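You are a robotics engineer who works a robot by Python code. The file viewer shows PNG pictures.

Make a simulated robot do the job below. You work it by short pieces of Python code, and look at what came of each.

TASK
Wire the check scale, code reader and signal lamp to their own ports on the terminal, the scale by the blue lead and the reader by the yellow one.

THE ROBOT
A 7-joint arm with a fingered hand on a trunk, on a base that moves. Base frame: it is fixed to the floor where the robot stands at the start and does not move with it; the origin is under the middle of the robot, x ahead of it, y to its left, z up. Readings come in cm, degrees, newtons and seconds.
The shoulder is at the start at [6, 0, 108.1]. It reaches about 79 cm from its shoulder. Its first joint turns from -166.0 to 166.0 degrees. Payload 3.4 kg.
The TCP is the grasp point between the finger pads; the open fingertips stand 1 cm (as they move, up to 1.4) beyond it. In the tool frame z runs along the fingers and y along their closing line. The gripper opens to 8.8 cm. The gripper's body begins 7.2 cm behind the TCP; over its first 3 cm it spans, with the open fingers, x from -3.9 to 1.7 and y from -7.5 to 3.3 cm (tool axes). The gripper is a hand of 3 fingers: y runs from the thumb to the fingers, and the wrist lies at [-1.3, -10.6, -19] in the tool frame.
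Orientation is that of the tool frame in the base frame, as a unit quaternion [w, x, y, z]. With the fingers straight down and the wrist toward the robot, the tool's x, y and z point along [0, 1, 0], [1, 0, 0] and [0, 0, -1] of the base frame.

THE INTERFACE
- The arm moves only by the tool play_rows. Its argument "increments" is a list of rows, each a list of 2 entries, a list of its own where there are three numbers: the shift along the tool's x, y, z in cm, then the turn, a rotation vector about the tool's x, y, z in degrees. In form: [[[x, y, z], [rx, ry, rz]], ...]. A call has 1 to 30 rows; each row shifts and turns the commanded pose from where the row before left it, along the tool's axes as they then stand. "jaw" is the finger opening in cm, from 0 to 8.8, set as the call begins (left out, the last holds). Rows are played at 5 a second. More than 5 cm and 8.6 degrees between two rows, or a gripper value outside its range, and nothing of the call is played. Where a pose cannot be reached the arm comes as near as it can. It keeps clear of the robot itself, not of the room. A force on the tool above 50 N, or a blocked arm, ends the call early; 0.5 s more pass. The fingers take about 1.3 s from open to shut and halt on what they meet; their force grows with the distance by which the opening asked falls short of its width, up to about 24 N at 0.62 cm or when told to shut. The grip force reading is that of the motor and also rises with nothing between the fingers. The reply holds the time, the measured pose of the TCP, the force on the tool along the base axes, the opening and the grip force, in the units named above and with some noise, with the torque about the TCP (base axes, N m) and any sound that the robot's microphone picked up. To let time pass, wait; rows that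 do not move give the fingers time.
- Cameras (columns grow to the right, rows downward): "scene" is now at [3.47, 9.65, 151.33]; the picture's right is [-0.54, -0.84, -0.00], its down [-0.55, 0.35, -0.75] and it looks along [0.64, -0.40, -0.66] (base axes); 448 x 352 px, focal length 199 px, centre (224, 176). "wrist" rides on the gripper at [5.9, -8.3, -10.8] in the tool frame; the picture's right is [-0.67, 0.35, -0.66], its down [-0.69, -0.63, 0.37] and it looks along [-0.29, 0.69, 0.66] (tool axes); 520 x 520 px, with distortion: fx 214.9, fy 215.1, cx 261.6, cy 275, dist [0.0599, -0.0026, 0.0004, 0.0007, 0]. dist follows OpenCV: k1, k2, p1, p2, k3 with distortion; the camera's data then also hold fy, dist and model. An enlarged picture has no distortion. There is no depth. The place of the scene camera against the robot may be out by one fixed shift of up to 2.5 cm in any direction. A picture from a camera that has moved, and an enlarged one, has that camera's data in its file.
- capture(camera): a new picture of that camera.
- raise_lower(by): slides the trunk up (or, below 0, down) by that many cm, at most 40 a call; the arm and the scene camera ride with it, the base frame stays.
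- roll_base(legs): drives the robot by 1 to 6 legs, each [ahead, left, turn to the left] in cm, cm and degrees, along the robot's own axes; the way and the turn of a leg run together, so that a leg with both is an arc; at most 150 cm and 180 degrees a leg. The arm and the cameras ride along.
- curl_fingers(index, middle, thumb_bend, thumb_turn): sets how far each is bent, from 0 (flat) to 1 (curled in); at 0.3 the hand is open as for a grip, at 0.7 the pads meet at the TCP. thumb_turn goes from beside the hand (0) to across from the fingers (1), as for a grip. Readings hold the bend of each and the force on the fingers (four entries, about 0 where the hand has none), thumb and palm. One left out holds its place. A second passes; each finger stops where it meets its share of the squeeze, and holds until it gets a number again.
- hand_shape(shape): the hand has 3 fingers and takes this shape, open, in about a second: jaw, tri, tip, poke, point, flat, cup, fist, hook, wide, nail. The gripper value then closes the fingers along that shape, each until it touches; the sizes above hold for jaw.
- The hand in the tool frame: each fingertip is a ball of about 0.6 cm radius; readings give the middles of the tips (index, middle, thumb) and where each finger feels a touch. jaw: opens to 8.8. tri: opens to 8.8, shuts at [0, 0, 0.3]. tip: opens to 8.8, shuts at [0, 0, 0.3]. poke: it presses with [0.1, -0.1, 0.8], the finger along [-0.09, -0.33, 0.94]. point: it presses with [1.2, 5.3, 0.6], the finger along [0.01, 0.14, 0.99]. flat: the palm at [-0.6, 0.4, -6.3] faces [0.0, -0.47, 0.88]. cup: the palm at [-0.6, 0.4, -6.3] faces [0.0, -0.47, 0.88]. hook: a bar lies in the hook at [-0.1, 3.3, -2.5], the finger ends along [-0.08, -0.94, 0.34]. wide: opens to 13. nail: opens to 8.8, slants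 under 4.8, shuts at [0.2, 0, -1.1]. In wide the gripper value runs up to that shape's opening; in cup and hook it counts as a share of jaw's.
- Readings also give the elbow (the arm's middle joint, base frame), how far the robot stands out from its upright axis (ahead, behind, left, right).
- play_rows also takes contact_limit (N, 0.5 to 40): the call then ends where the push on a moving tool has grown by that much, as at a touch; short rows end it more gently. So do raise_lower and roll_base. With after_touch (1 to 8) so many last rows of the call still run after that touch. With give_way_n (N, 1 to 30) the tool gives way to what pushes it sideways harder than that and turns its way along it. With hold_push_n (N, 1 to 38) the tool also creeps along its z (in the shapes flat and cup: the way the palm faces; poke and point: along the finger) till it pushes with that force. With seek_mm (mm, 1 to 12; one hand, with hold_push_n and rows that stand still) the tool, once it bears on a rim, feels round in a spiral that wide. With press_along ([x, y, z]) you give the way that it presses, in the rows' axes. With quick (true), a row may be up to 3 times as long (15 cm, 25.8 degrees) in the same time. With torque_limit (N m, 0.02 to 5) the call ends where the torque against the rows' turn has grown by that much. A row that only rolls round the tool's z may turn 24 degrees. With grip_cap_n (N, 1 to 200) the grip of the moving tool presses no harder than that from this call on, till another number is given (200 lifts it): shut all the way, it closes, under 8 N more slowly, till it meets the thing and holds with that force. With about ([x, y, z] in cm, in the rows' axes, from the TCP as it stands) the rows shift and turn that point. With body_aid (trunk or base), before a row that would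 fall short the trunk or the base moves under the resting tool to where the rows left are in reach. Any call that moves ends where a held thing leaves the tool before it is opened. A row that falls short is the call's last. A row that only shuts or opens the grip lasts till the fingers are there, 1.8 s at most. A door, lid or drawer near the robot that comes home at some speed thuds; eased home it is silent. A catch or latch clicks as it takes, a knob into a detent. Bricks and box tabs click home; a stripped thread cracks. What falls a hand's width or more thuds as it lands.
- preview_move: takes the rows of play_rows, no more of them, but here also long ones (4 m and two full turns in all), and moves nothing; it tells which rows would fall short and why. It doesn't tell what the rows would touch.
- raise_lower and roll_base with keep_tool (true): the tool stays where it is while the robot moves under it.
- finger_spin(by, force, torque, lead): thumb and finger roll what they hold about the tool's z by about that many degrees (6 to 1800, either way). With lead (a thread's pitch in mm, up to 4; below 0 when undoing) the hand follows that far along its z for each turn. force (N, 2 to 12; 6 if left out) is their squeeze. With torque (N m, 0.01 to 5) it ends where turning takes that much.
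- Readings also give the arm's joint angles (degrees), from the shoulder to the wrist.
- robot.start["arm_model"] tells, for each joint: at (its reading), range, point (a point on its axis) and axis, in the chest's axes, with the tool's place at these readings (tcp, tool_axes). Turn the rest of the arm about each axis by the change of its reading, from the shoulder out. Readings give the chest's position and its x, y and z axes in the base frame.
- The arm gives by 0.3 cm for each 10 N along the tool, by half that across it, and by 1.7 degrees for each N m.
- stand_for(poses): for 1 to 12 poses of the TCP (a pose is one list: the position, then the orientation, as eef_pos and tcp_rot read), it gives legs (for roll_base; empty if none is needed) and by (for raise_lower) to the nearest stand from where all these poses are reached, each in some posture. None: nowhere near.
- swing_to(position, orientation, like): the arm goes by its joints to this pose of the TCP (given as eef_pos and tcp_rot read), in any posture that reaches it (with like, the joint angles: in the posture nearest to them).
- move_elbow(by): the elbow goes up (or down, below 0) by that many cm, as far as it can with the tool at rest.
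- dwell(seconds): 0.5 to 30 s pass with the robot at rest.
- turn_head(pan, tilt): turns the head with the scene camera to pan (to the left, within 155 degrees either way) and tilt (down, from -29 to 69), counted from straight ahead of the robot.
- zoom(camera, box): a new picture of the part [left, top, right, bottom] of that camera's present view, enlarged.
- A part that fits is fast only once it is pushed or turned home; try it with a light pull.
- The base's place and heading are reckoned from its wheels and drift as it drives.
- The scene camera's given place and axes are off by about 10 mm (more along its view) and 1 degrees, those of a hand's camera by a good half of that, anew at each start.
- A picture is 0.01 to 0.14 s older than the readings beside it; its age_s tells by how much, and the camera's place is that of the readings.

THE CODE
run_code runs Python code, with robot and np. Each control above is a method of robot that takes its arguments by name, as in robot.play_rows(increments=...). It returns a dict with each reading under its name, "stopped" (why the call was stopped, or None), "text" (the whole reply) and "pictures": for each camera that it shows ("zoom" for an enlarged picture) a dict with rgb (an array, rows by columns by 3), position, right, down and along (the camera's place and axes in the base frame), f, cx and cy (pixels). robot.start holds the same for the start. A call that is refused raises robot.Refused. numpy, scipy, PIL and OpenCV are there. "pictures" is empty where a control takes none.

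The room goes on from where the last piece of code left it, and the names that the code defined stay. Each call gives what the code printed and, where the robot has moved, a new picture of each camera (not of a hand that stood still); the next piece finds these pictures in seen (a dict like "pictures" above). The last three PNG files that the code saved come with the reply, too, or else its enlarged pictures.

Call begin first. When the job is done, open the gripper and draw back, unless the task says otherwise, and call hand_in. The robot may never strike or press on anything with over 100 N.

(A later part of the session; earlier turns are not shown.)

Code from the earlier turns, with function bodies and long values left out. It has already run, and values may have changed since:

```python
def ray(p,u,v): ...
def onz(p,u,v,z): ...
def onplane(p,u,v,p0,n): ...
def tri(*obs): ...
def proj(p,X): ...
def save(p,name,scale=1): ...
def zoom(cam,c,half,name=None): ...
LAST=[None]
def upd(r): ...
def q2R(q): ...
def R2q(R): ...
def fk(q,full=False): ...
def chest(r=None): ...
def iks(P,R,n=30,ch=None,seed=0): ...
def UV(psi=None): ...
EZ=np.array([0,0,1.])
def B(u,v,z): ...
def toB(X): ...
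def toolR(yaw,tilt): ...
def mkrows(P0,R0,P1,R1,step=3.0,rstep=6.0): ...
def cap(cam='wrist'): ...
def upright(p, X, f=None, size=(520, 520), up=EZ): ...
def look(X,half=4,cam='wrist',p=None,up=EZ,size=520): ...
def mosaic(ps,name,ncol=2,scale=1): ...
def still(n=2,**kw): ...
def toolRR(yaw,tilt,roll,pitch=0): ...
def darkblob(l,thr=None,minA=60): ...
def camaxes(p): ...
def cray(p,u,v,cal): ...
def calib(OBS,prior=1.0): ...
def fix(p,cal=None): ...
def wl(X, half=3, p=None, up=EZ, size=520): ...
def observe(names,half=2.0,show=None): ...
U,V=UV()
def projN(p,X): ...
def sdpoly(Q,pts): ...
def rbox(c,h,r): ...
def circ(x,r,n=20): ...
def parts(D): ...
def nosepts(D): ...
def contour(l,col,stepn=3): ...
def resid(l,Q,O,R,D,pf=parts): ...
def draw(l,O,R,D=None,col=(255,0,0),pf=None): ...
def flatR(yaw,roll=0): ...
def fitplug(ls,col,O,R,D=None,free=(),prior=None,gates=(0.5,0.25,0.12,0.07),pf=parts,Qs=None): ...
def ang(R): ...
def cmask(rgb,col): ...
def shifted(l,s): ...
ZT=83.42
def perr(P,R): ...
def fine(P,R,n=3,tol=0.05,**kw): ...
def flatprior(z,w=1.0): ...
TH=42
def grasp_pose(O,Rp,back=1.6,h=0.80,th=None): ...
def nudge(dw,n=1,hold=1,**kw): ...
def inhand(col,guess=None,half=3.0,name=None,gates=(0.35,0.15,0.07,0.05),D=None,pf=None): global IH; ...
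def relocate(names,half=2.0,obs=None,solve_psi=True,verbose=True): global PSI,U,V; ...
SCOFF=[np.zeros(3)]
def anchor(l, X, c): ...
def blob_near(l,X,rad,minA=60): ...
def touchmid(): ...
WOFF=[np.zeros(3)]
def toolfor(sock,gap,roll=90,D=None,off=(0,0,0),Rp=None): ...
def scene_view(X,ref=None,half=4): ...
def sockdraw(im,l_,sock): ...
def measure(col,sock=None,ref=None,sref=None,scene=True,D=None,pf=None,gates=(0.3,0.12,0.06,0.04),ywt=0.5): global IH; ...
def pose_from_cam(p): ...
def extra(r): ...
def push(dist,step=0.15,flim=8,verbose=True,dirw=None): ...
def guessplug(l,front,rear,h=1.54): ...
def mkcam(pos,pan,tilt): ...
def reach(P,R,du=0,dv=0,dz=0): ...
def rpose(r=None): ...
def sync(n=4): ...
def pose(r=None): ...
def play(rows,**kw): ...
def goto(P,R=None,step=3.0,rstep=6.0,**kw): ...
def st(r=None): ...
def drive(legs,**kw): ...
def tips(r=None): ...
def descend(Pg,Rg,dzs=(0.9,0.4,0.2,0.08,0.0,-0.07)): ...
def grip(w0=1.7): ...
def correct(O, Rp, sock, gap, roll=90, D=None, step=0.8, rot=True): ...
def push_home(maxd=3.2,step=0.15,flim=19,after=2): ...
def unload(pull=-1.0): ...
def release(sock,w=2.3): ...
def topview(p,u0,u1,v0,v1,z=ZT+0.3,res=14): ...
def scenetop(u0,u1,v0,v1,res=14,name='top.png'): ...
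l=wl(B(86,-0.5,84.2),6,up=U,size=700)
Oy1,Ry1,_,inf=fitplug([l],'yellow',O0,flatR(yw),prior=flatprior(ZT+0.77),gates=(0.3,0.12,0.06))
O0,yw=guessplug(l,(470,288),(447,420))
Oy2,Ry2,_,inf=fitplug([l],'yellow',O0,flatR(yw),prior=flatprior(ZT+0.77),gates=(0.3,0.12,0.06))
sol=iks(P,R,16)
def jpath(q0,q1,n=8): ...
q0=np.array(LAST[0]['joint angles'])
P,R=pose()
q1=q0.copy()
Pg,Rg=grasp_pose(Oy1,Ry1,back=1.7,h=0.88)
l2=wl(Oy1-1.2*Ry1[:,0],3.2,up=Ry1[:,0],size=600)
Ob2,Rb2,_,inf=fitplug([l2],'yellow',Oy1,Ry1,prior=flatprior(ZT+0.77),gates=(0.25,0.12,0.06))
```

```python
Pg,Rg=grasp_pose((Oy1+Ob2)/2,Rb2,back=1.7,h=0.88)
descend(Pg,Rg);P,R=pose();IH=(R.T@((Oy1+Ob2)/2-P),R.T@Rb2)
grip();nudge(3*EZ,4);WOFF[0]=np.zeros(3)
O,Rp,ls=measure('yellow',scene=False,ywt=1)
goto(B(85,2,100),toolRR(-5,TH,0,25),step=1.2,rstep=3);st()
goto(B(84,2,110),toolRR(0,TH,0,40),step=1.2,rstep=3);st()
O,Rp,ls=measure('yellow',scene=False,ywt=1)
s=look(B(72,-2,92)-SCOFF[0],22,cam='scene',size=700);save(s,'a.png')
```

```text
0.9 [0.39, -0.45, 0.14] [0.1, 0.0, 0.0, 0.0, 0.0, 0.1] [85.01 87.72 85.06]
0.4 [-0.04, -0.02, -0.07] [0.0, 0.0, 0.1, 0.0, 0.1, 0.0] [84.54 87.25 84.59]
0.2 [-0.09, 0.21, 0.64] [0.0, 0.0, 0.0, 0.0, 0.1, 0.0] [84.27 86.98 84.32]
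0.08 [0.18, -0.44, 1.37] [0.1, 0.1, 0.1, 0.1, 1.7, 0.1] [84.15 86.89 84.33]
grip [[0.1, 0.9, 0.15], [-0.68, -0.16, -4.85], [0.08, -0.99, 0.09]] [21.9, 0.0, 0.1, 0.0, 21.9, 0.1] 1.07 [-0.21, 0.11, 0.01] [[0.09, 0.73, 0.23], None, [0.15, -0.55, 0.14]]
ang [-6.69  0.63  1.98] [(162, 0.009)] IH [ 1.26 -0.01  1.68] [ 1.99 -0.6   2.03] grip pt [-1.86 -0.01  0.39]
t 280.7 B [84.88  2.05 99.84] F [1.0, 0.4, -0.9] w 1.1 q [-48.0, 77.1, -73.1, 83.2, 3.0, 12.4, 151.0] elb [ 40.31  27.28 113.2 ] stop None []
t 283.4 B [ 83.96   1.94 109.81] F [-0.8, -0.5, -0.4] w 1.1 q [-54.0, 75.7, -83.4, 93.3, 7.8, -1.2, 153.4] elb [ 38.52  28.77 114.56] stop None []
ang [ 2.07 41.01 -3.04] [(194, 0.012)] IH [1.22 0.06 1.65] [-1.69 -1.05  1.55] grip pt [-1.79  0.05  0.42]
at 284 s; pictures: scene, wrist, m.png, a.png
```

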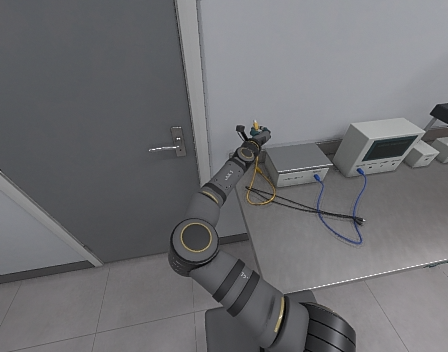

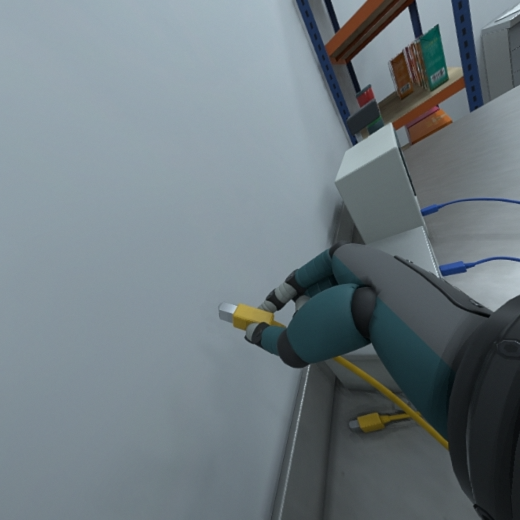

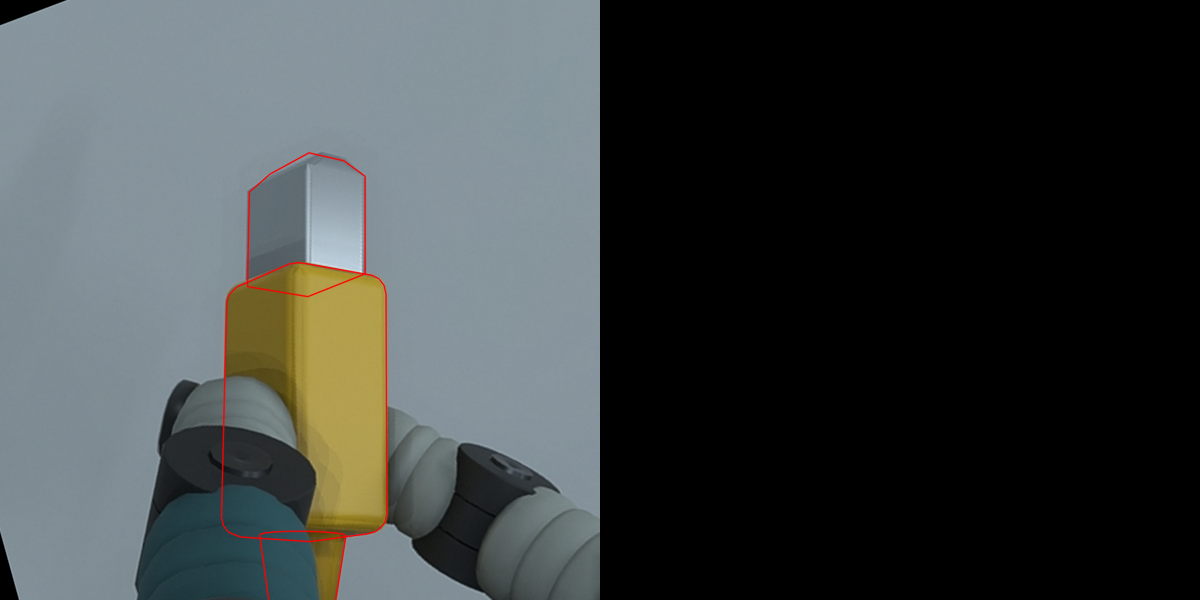

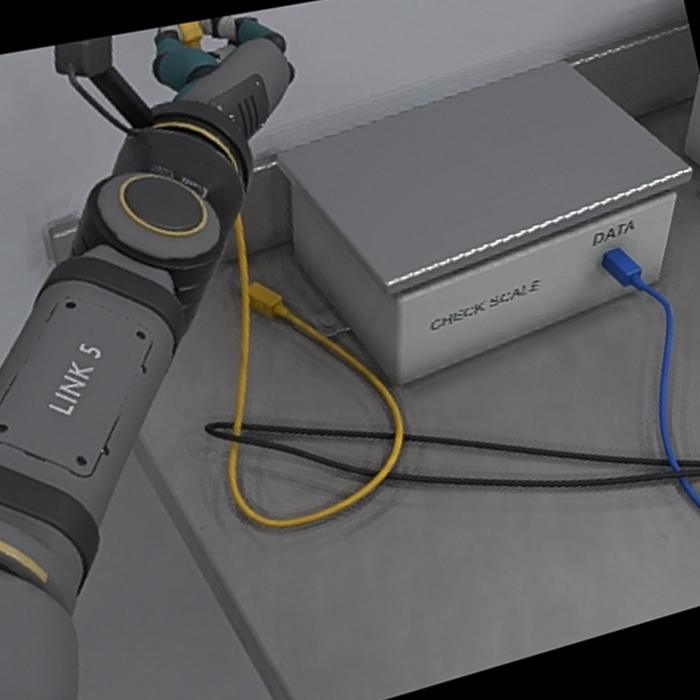

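```python
v=[look(B(71,-2,88)-SCOFF[0],14,cam='scene',size=520)]
for z,pit in [(116,48),(122,52),(128,55)]:
    goto(B(82,1,z),toolRR(0,TH,0,pit),step=0.8,rstep=3);r=still(3);print(r['mean force'],r['width'],r['finger forces'])
    v.append(look(B(71,-2,90)-SCOFF[0],16,cam='scene',size=520))
st();mosaic(v,'a.png')
```

```text
[0.28, 0.04, -0.12] 1.1 [21.8, 0.1, 0.0, 0.0, 21.8, 0.0]
[0.03, 0.05, -0.24] 1.1 [21.3, 0.1, 0.0, 0.0, 21.3, 0.0]
[0.06, -0.17, -0.61] 1.1 [22.2, 0.1, 0.0, 0.0, 22.2, 0.1]
t 295.5 B [ 81.89   1.   127.82] F [-0.3, -0.1, 0.6] w 1.1 q [-55.4, 63.9, -95.4, 89.7, 10.2, -0.6, 147.9] elb [ 36.78  27.4  120.05] stop None []
at 296 s; pictures: scene, wrist, a.png
```

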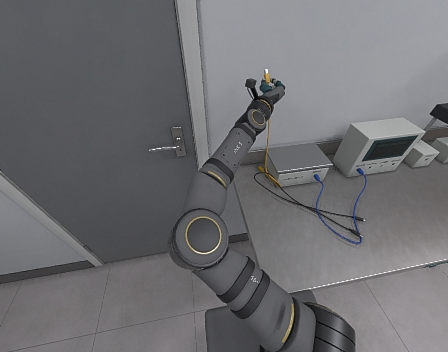

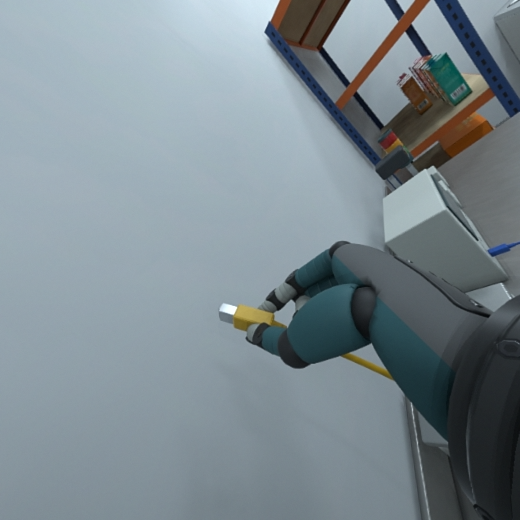

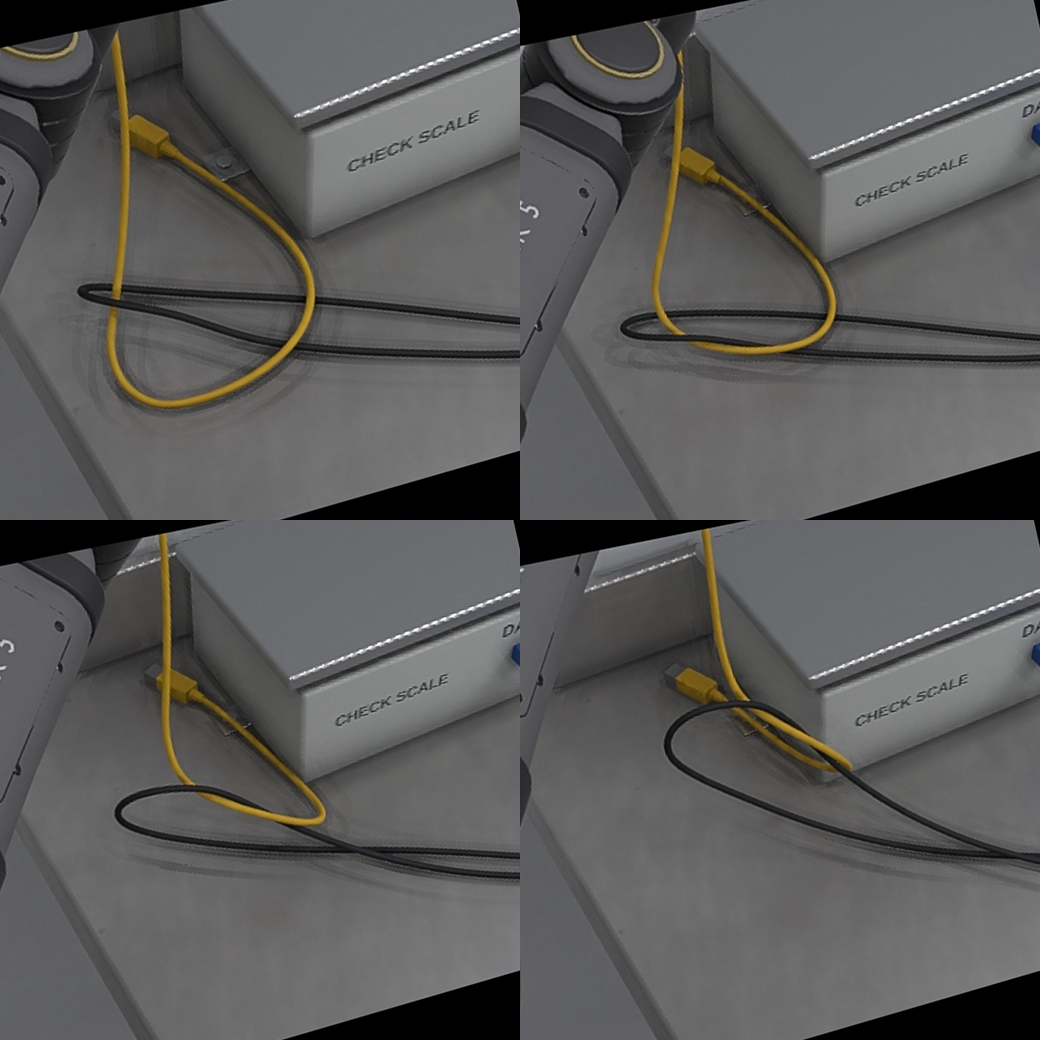

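```python
v=[]
for u,z,pit in [(80,134,60),(78,140,65),(76,145,70),(74,150,72)]:
    goto(B(u,0,z),toolRR(0,TH,0,pit),step=0.7,rstep=3);r=still(4);print(r['mean force'],r['width'],r['finger forces'])
    v.append(look(B(73,-4,94)-SCOFF[0],17,cam='scene',size=520))
    if r['mean force'][2]<-2: break
st();mosaic(v,'a.png')
```

```text
[-0.12, -0.16, -0.47] 1.1 [22.3, 0.1, 0.1, 0.0, 22.3, 0.0]
[-0.12, -0.01, -0.5] 1.1 [22.2, 0.0, 0.0, 0.0, 22.2, 0.0]
[0.28, 0.03, -0.43] 1.08 [21.6, 0.0, 0.0, 0.0, 21.6, 0.1]
[0.06, -0.1, -0.7] 1.08 [21.6, 0.0, 0.0, 0.0, 21.6, 0.1]
t 309.6 B [ 74.07  -0.11 149.72] F [0.3, 0.3, 0.0] w 1.08 q [-58.6, 47.1, -109.5, 77.2, 11.6, 5.3, 140.5] elb [ 33.27  24.46 126.99] stop None []
at 310 s; pictures: scene, wrist, a.png
```

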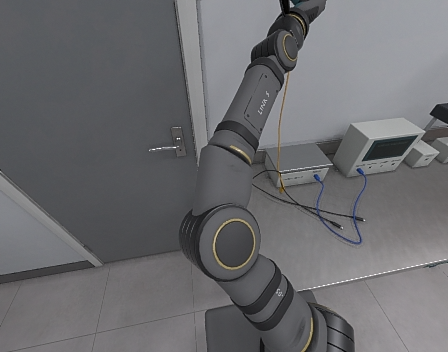

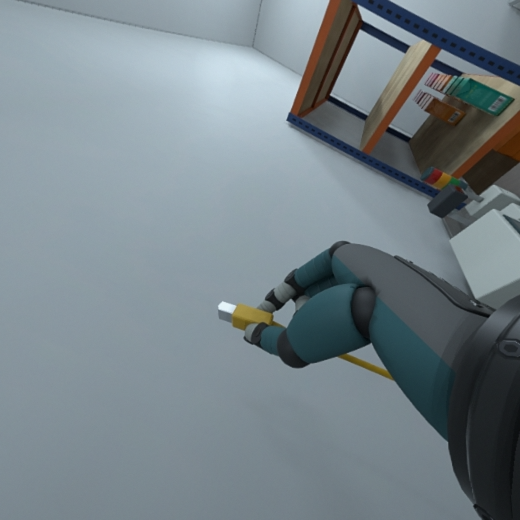

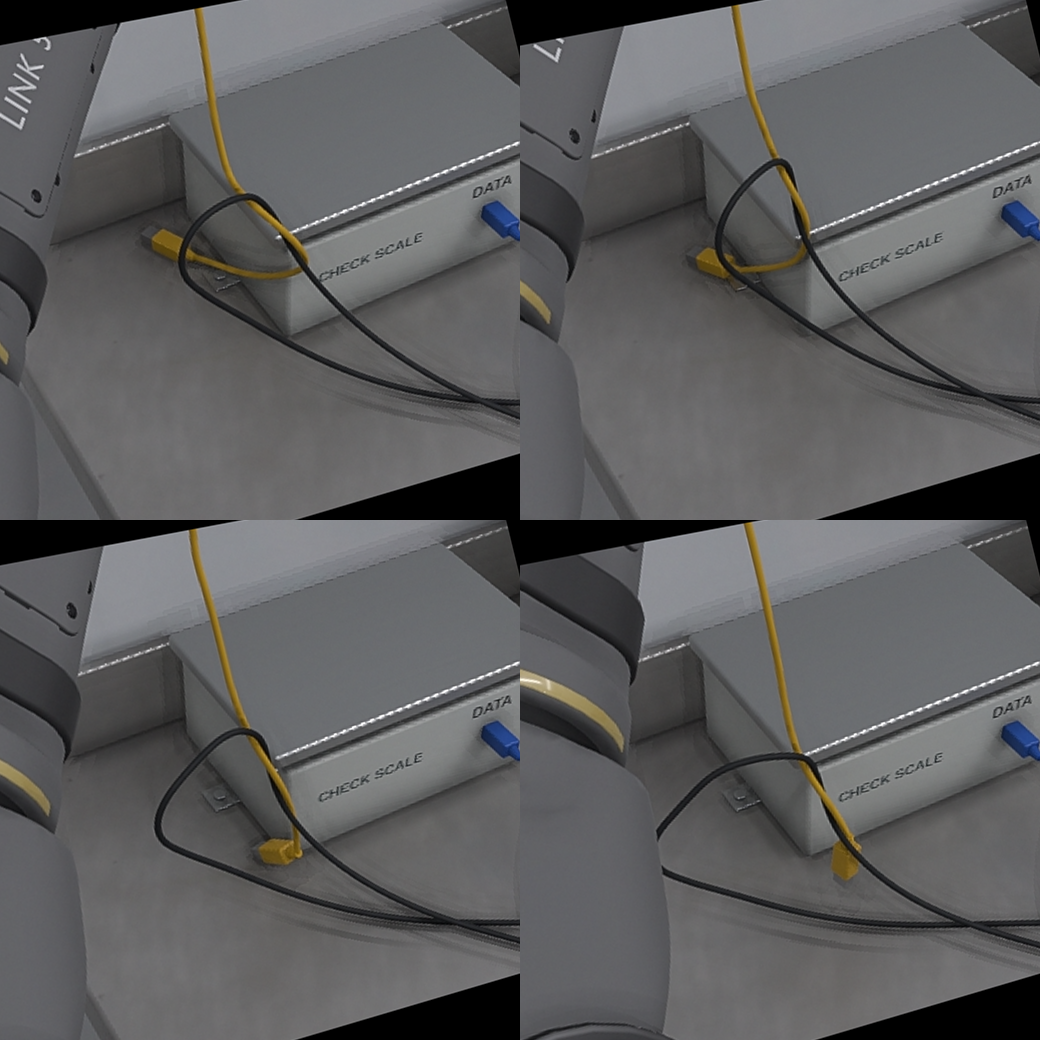

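```python
v=[]
for u,z,pit in [(73,153,75),(72,156,75),(70,159,75),(68,162,75)]:
    goto(B(u,0,z),toolRR(0,TH,0,pit),step=0.5,rstep=3);r=still(5);print(r['mean force'],r['width'],r['finger forces'],extra(r))
    v.append(look(B(70,-4,94)-SCOFF[0],17,cam='scene',size=520))
    if r['mean force'][2]<-2: break
st();mosaic(v,'a.png')
```

```text
[-0.06, -0.17, -0.51] 1.08 [21.7, 0.0, 0.0, 0.0, 21.7, 0.0] []
[0.01, 0.0, -0.7] 1.08 [21.6, 0.0, 0.0, 0.0, 21.6, 0.0] []
[-0.06, -0.23, -0.82] 1.08 [21.7, 0.0, 0.1, 0.1, 21.6, 0.1] []
[-0.06, -0.17, -0.7] 1.08 [21.7, 0.0, 0.1, 0.1, 21.5, 0.1] []
t 322.9 B [ 68.09  -0.24 161.96] F [0.5, 0.1, 0.1] w 1.08 q [-55.4, 32.7, -109.2, 55.4, 10.6, 19.8, 132.1] elb [ 30.74  19.25 130.98] stop None []
at 323 s; pictures: scene, wrist, a.png
```

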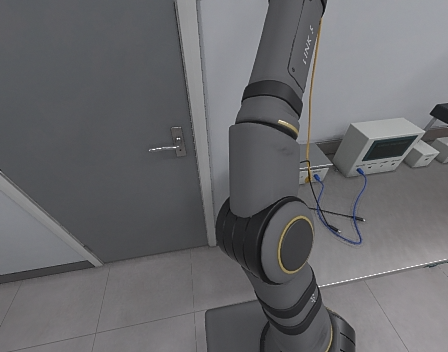

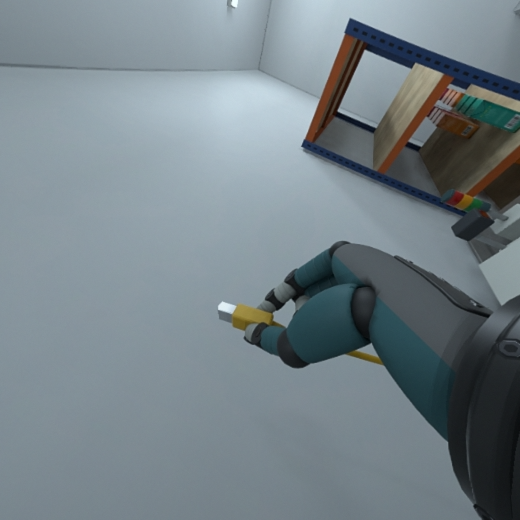

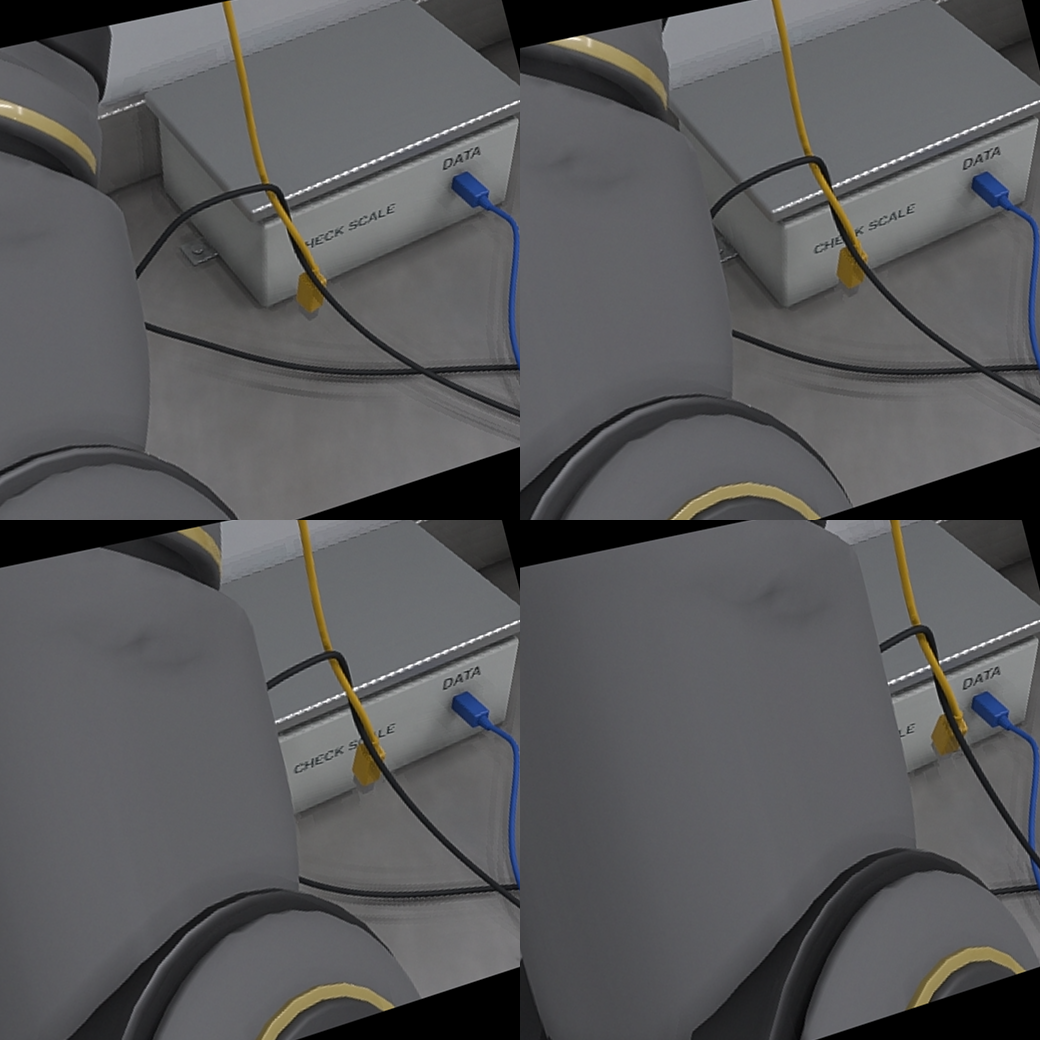

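```python
goto(B(66,-6,154),toolRR(0,TH,0,75),step=0.8,rstep=3);r=still(6);st()
p=cap('scene')
a=look(B(66,-8,92)-SCOFF[0],20,cam='scene',size=600,p=p);b=look(B(66,-8,92)-SCOFF[0],8,cam='scene',size=600,p=p)
mosaic([a,b],'a.png')
```

```text
t 327.6 B [ 66.    -6.13 153.89] F [0.3, 0.3, -1.0] w 1.08 q [-73.9, 32.2, -120.0, 86.1, 9.6, -2.3, 127.0] elb [ 27.1   21.43 131.44] stop None []
at 330 s; pictures: scene, wrist, a.png
```

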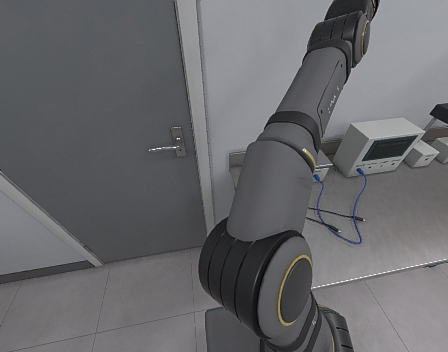

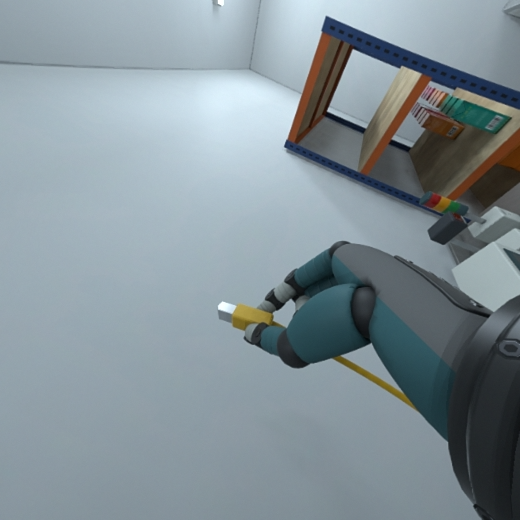

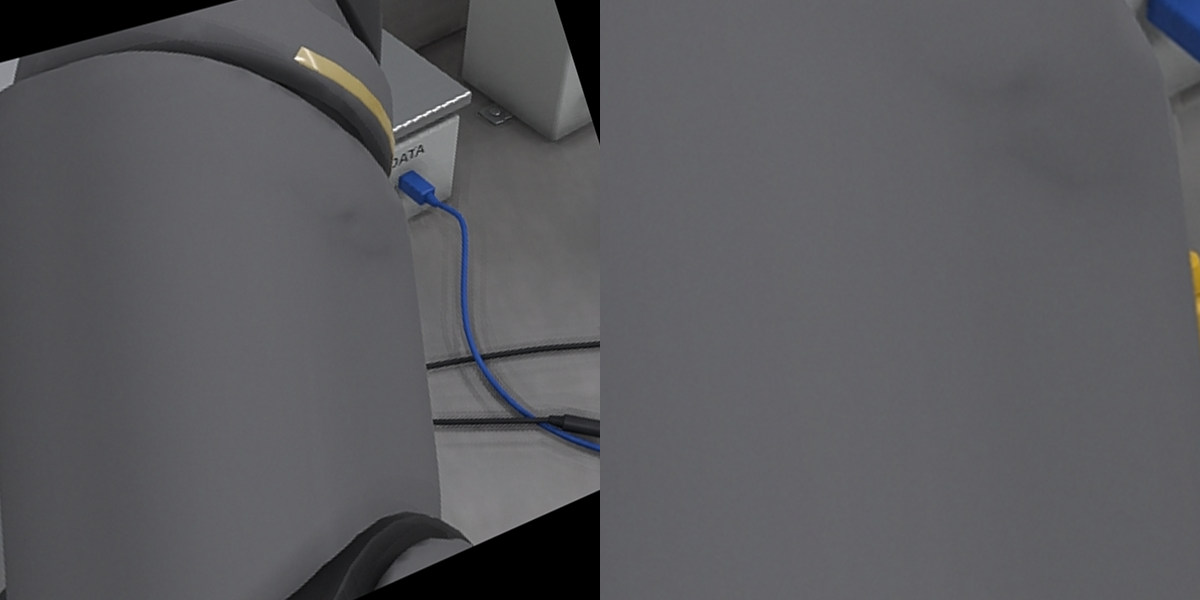

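```python
r=upd(robot.move_elbow(by=-14));st()
p=cap('scene')
a=look(B(66,-8,92)-SCOFF[0],20,cam='scene',size=600,p=p);b=look(B(66,-8,92)-SCOFF[0],8,cam='scene',size=600,p=p)
mosaic([a,b],'a.png')
```

```text
t 333.3 B [ 66.    -6.13 153.88] F [0.0, -0.1, -0.8] w 1.02 q [-73.9, 32.2, -120.0, 86.1, 9.6, -2.3, 127.0] elb [ 27.1   21.43 131.44] stop None ['out of reach, approached as far as the arm can: row 1']
at 335 s; pictures: scene, wrist, a.png
```

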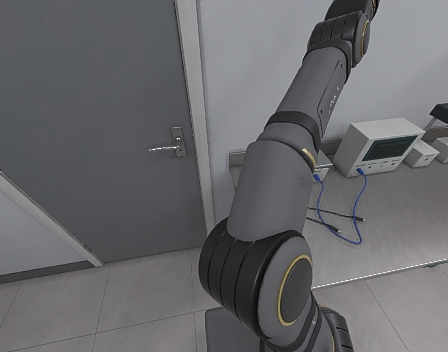

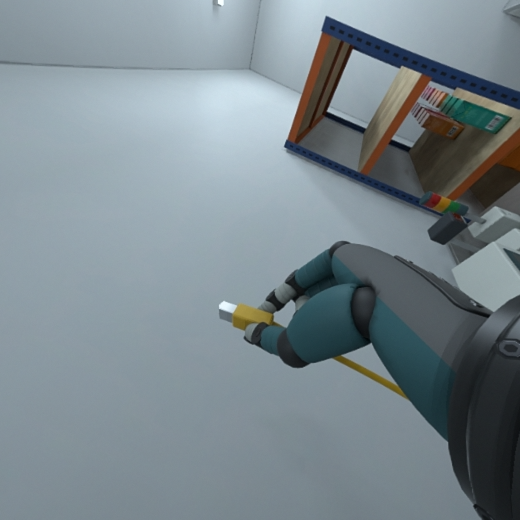

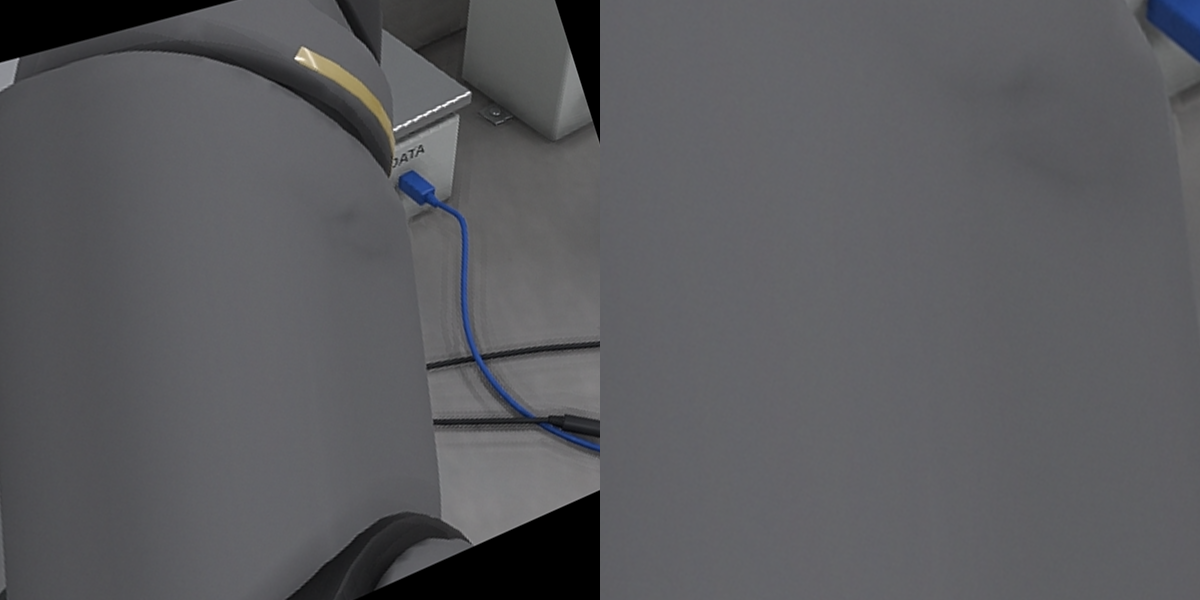

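```python
sync()
goto(B(73,4,153),toolRR(0,TH,0,72),step=0.8,rstep=3);r=still(6);st()
p=cap('scene')
a=look(B(68,-4,92)-SCOFF[0],20,cam='scene',size=600,p=p);b=look(B(70,-1,92)-SCOFF[0],8,cam='scene',size=600,p=p)
mosaic([a,b],'a.png')
```

```text
t 346.5 B [ 73.3    3.87 153.01] F [0.4, -0.1, -0.8] w 1.01 q [-60.5, 48.0, -113.4, 70.4, 13.4, 14.0, 140.0] elb [ 32.7   25.11 126.65] stop None []
at 348 s; pictures: scene, wrist, a.png
```

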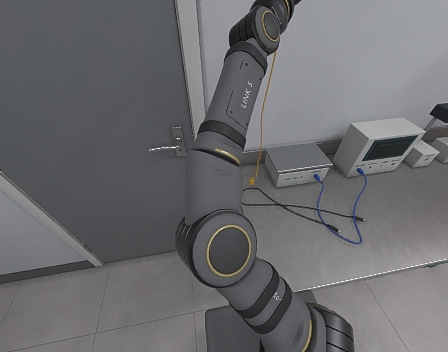

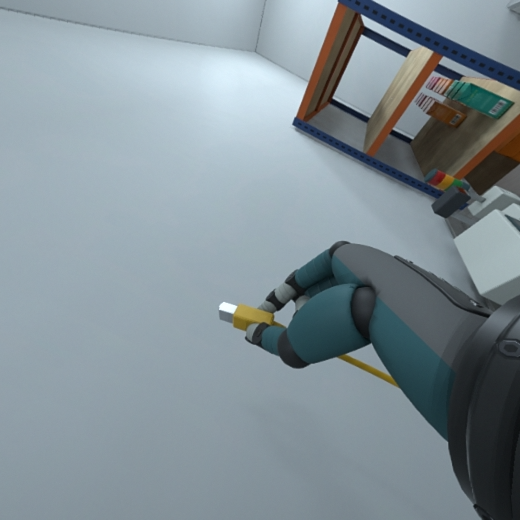

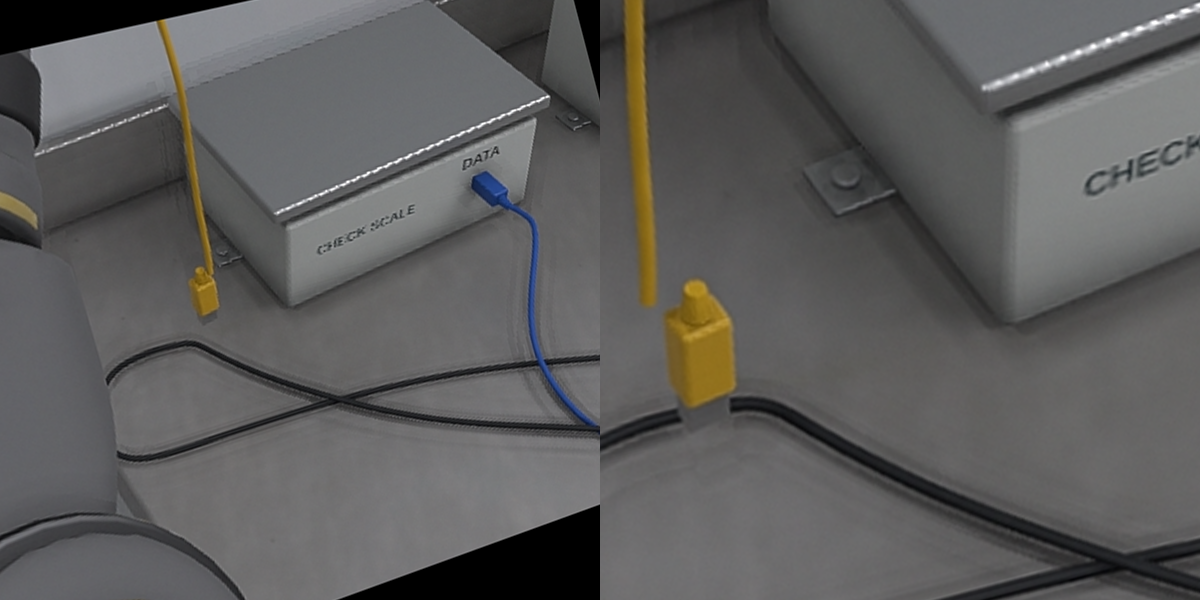

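```python
goto(B(72,2,157),toolRR(0,TH,0,75),step=0.3,rstep=1)
r=upd(robot.dwell(seconds=8));st()
v=[]
for i in range(4):
    v.append(look(B(70,1,94)-SCOFF[0],10,cam='scene',size=400));upd(robot.dwell(seconds=0.5))
mosaic(v,'a.png',4)
```

```text
t 363.2 B [ 72.17   1.97 156.92] F [0.5, -0.6, -0.9] w 1.03 q [-54.7, 43.8, -111.8, 62.6, 14.0, 15.6, 139.1] elb [ 33.61  22.52 128.15] stop None []
at 367 s; pictures: scene, wrist, a.png
```

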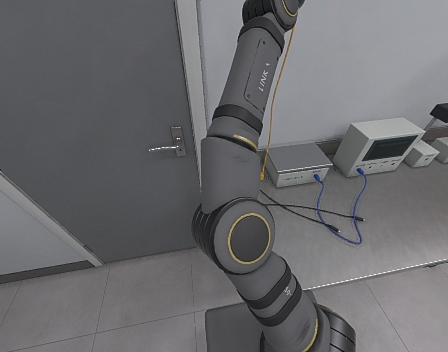

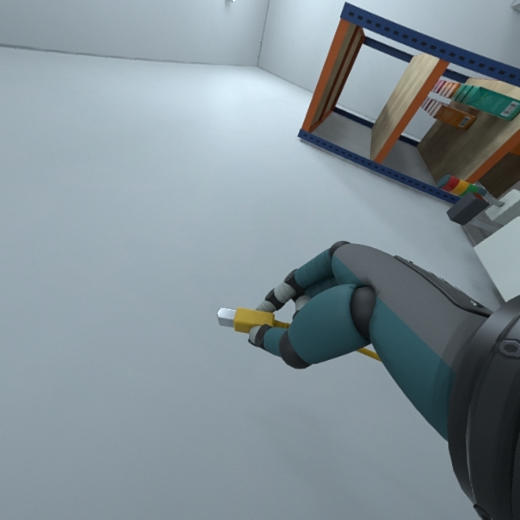

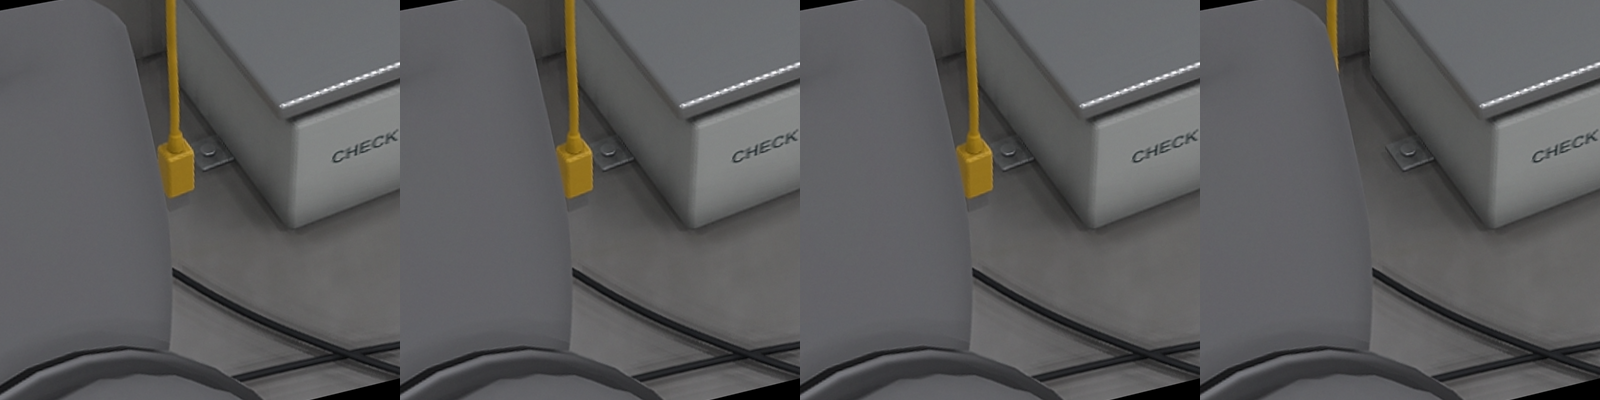

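```python
O,Rp,ls=measure('yellow',scene=False,ywt=1,gates=(0.5,0.3,0.12,0.06,0.04));print(LAST[0]['touch'],LAST[0]['fingertips'])
goto(B(54,-4,159),toolRR(0,TH,0,75),step=0.7,rstep=2);st()
r=upd(robot.turn_head(pan=-5,tilt=50))
drive([[-1.5,-68,0]],contact_limit=10);st()
```

```text
ang [-16.64  79.92  19.39] [(197, 0.013)] IH [1.36 0.16 1.69] [ 3.13 -5.41 -2.73] grip pt [-1.86  0.03  0.42]
[[0.1, 0.68, 0.29], None, [0.14, -0.56, 0.2]] [[0.07, 0.94, 0.2], [-0.68, -0.16, -4.85], [0.17, -1.07, 0.2]]
  measured pose far from commanded [ 1.68  0.52 -0.08] ['out of reach, approached as far as the arm can: row 27 (row 27: joint 3 at its end (1 is at the shoulder); short by 0.7 cm and 0.0 degrees)']
  off by 1.75 cm 0.3 deg ['out of reach, approached as far as the arm can: row 27 (row 27: joint 3 at its end (1 is at the shoulder); short by 0.7 cm and 0.0 degrees)']
t 381.3 B [ 55.67  -3.49 158.92] F [-0.2, 0.2, 0.3] w 0.97 q [-82.1, 43.7, -146.5, 90.6, 77.9, 19.5, 64.2] elb [ 25.11  25.95 128.89] stop None []
base [7.6, -58.51, -6.3] [ 12.69 -57.4  108.28] None []
t 397.4 B [ 53.84 -71.76 159.  ] F [-0.3, -0.4, -0.4] w 1.03 q [-82.0, 43.7, -146.5, 90.5, 77.9, 19.6, 64.3] elb [ 23.11 -41.79 128.89] stop None []
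at 397 s; pictures: scene, wrist, m.png
```

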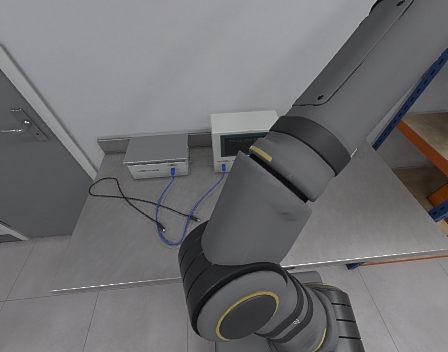

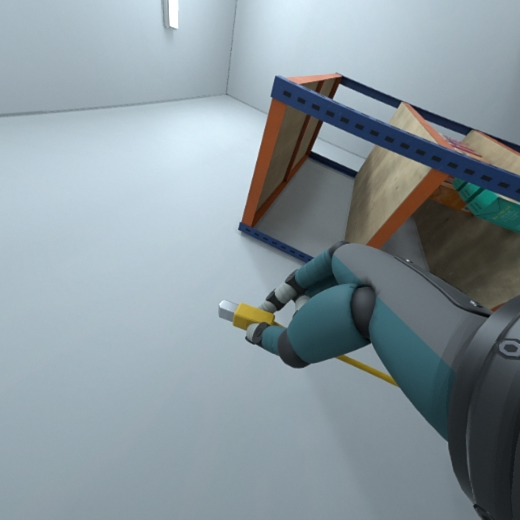

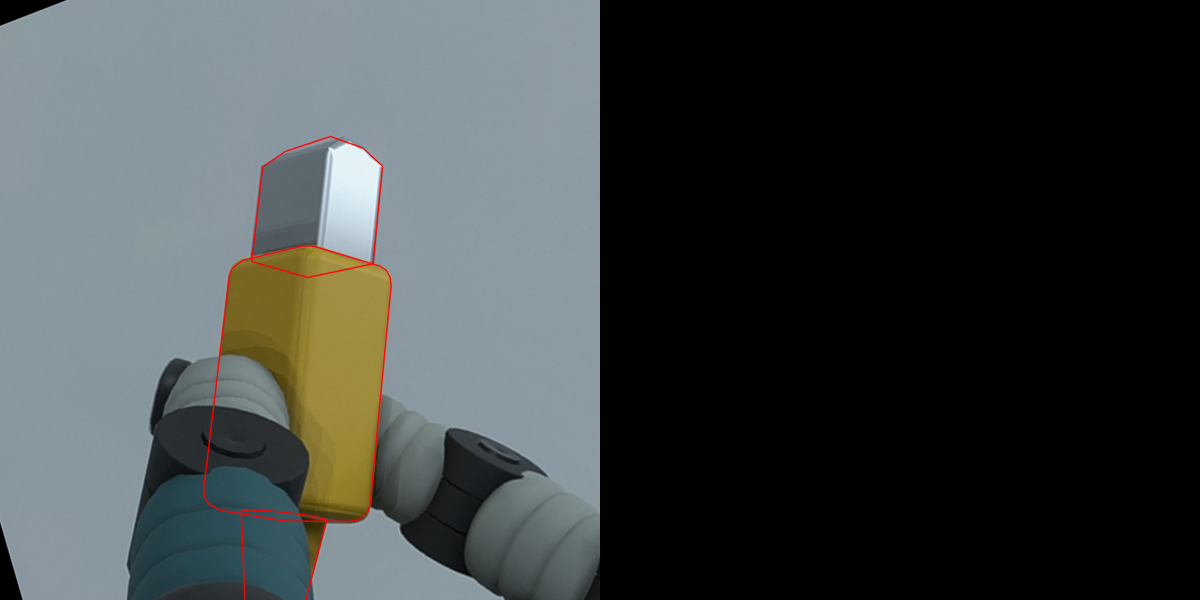

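```python
def prev(P,R):
    t=robot.preview_move(increments=mkrows(*pose(),np.array(P),R,5,8))['text'].split('\n');print([x for x in t if not x.startswith('fingertips at')])
prev(B(60,-56,156),toolRR(-15,TH,0,72))
goto(B(60,-56,156),toolRR(-15,TH,0,72),step=0.6,rstep=2);st()
upd(robot.dwell(seconds=4))
O,Rp,ls=measure('yellow',scene=False,ywt=1,gates=(0.5,0.3,0.12,0.06,0.04))
```

```text
['every row is in reach']
t 404.2 B [ 59.99 -56.   155.81] F [-1.0, -0.4, 0.4] w 1.03 q [-64.6, 68.9, -146.5, 72.4, 39.2, 44.1, 125.1] elb [ 30.86 -37.63 120.38] stop None []
ang [  1.82  79.39 -16.31] [(204, 0.011)] IH [ 1.49 -0.01  1.41] [ 0.03 -7.82  3.07] grip pt [-1.82  0.02  0.24]
at 409 s; pictures: scene, wrist, m.png
```

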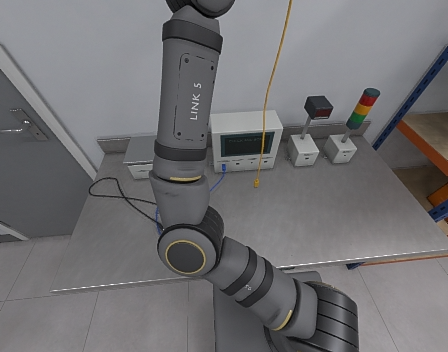

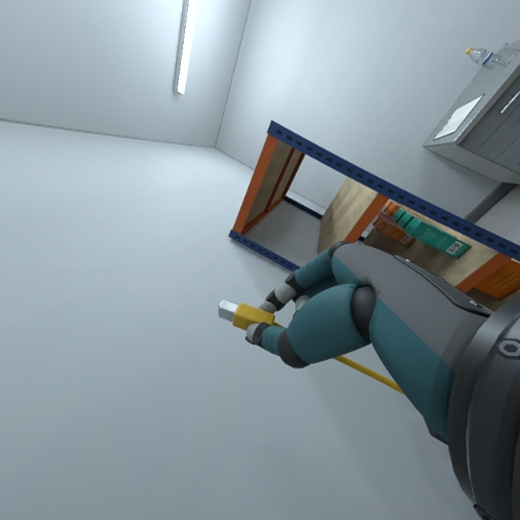

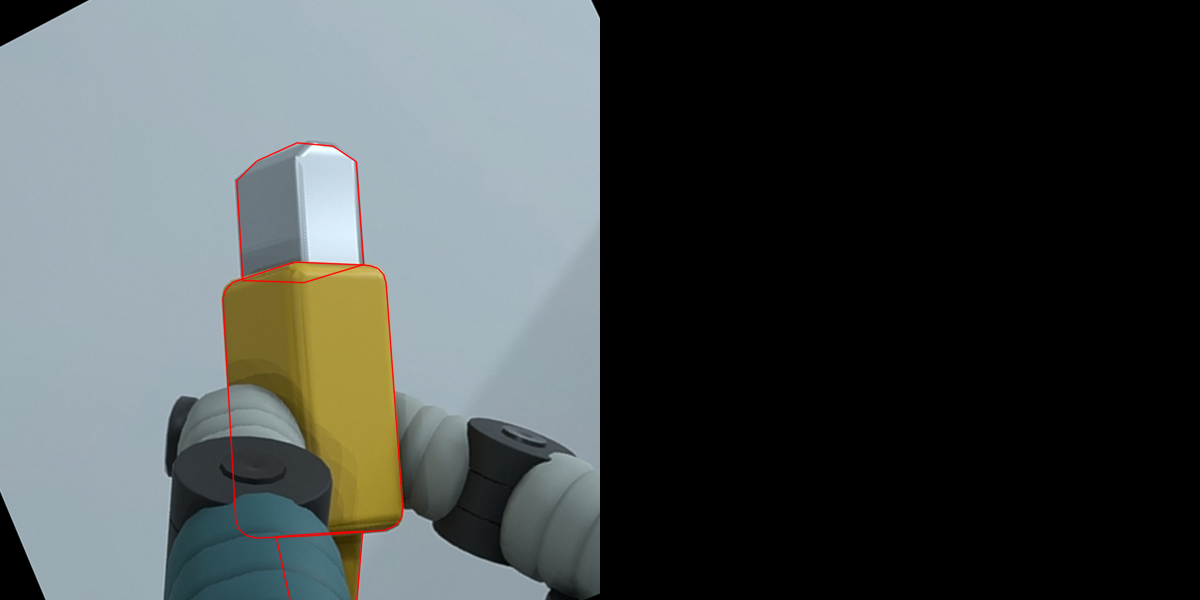

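```python
v=[]
for P,R in [(B(59,-58,149),toolRR(-15,TH,0,72)),(B(57,-66,142),toolRR(-20,TH,0,68)),(B(56,-74,132),toolRR(-25,TH,0,62))]:
    prev(P,R);goto(P,R,step=0.8,rstep=2);still(3);st()
    v.append(look(B(57,-62,88)-SCOFF[0],16,cam='scene',size=500))
mosaic(v,'a.png',3)
```

```text
['every row is in reach']
t 411.9 B [ 59.04 -58.01 148.98] F [-0.4, -0.3, -0.7] w 1.02 q [-76.3, 77.5, -140.2, 95.4, 31.8, 31.1, 128.3] elb [ 26.99 -33.97 116.51] stop None []
['every row is in reach']
t 416.2 B [ 56.92 -65.89 141.94] F [0.8, -0.3, -0.2] w 1.02 q [-79.4, 80.2, -135.1, 114.1, 32.7, 20.3, 123.2] elb [ 26.05 -33.12 115.17] stop None []
['every row is in reach']
t 421.4 B [ 55.85 -73.98 131.96] F [0.6, 0.0, -1.1] w 1.02 q [-79.5, 79.6, -124.0, 130.2, 35.6, 6.9, 120.9] elb [ 26.57 -33.21 114.98] stop None []
at 421 s; pictures: scene, wrist, a.png
```

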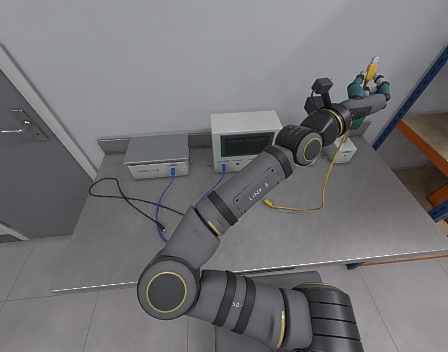

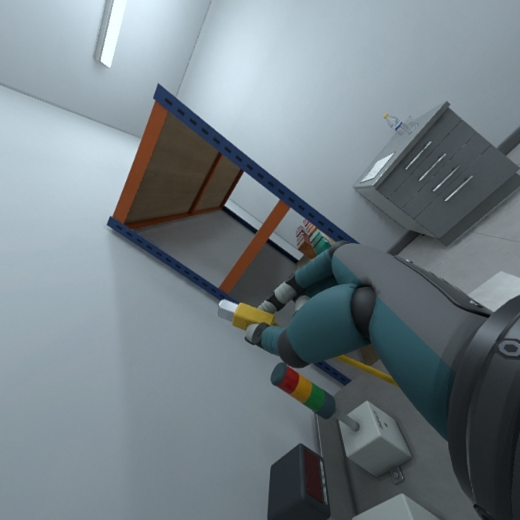

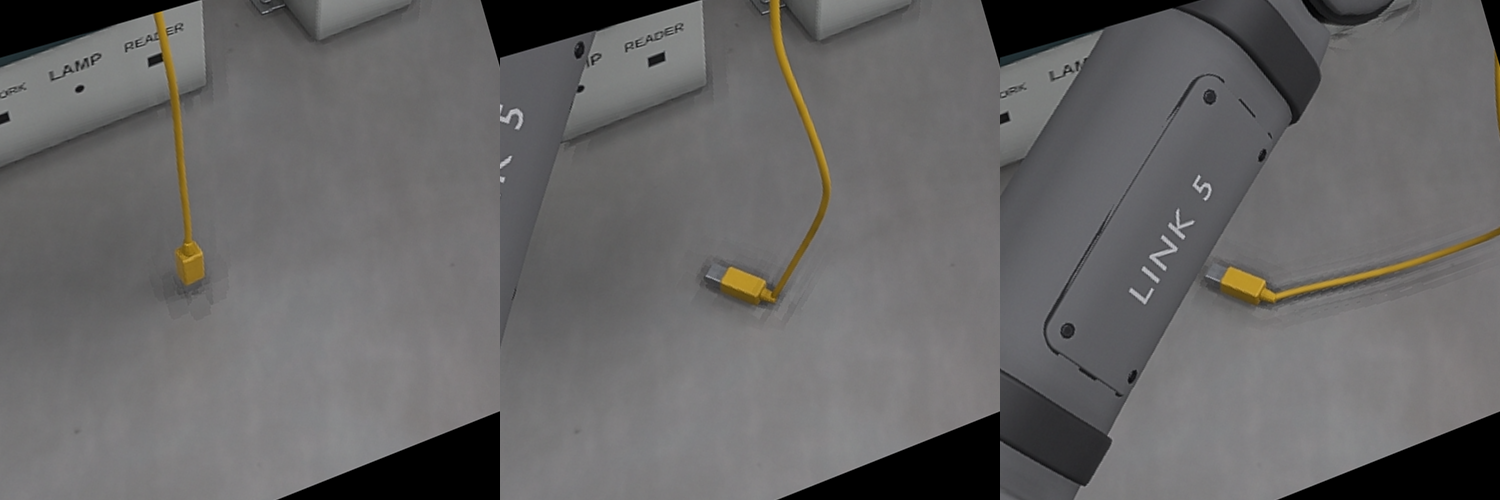

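```python
drive([[0,-20,0]],keep_tool=True);st()
for P,R in [(B(56,-84,118),toolRR(-25,TH,0,48)),(B(57,-92,105),toolRR(-20,TH,0,28)),(B(62,-88,96),toolRR(-10,TH,0,5))]:
    prev(P,R);goto(P,R,step=1.0,rstep=2.5);still(2);st()
O,Rp,ls=measure('yellow',scene=False,ywt=1,gates=(0.5,0.3,0.12,0.06,0.04))
```

```text
base [5.44, -78.31, -6.3] [ 12.41 -77.5  108.42] None []
t 427.3 B [ 55.79 -74.16 131.98] F [-0.9, -0.3, -0.6] w 0.97 q [-87.7, 104.9, -133.4, 113.8, 29.1, 48.3, 135.9] elb [ 22.   -52.06 103.92] stop None []
['every row is in reach']
t 431.9 B [ 55.96 -83.92 118.09] F [0.2, 0.4, -0.3] w 0.97 q [-98.3, 100.2, -110.0, 135.5, 32.1, 31.7, 136.1] elb [ 18.37 -51.7  105.  ] stop None []
['every row is in reach']
t 436.1 B [ 56.98 -92.02 105.09] F [0.2, 0.4, -0.5] w 0.97 q [-88.0, 73.4, -92.0, 142.8, 36.2, 5.3, 120.5] elb [ 23.14 -52.84 116.32] stop None []
['every row is in reach']
t 440.1 B [ 62.11 -88.02  95.98] F [0.0, 1.1, -0.9] w 0.97 q [-75.3, 60.7, -78.7, 129.2, 28.7, 9.7, 108.1] elb [ 27.84 -56.41 120.82] stop None []
ang [-4.23 13.73 -1.07] [(202, 0.007)] IH [ 1.42 -0.29  1.47] [-0.13 -8.77  5.62] grip pt [-1.91 -0.04  0.31]
at 440 s; pictures: scene, wrist, m.png
```

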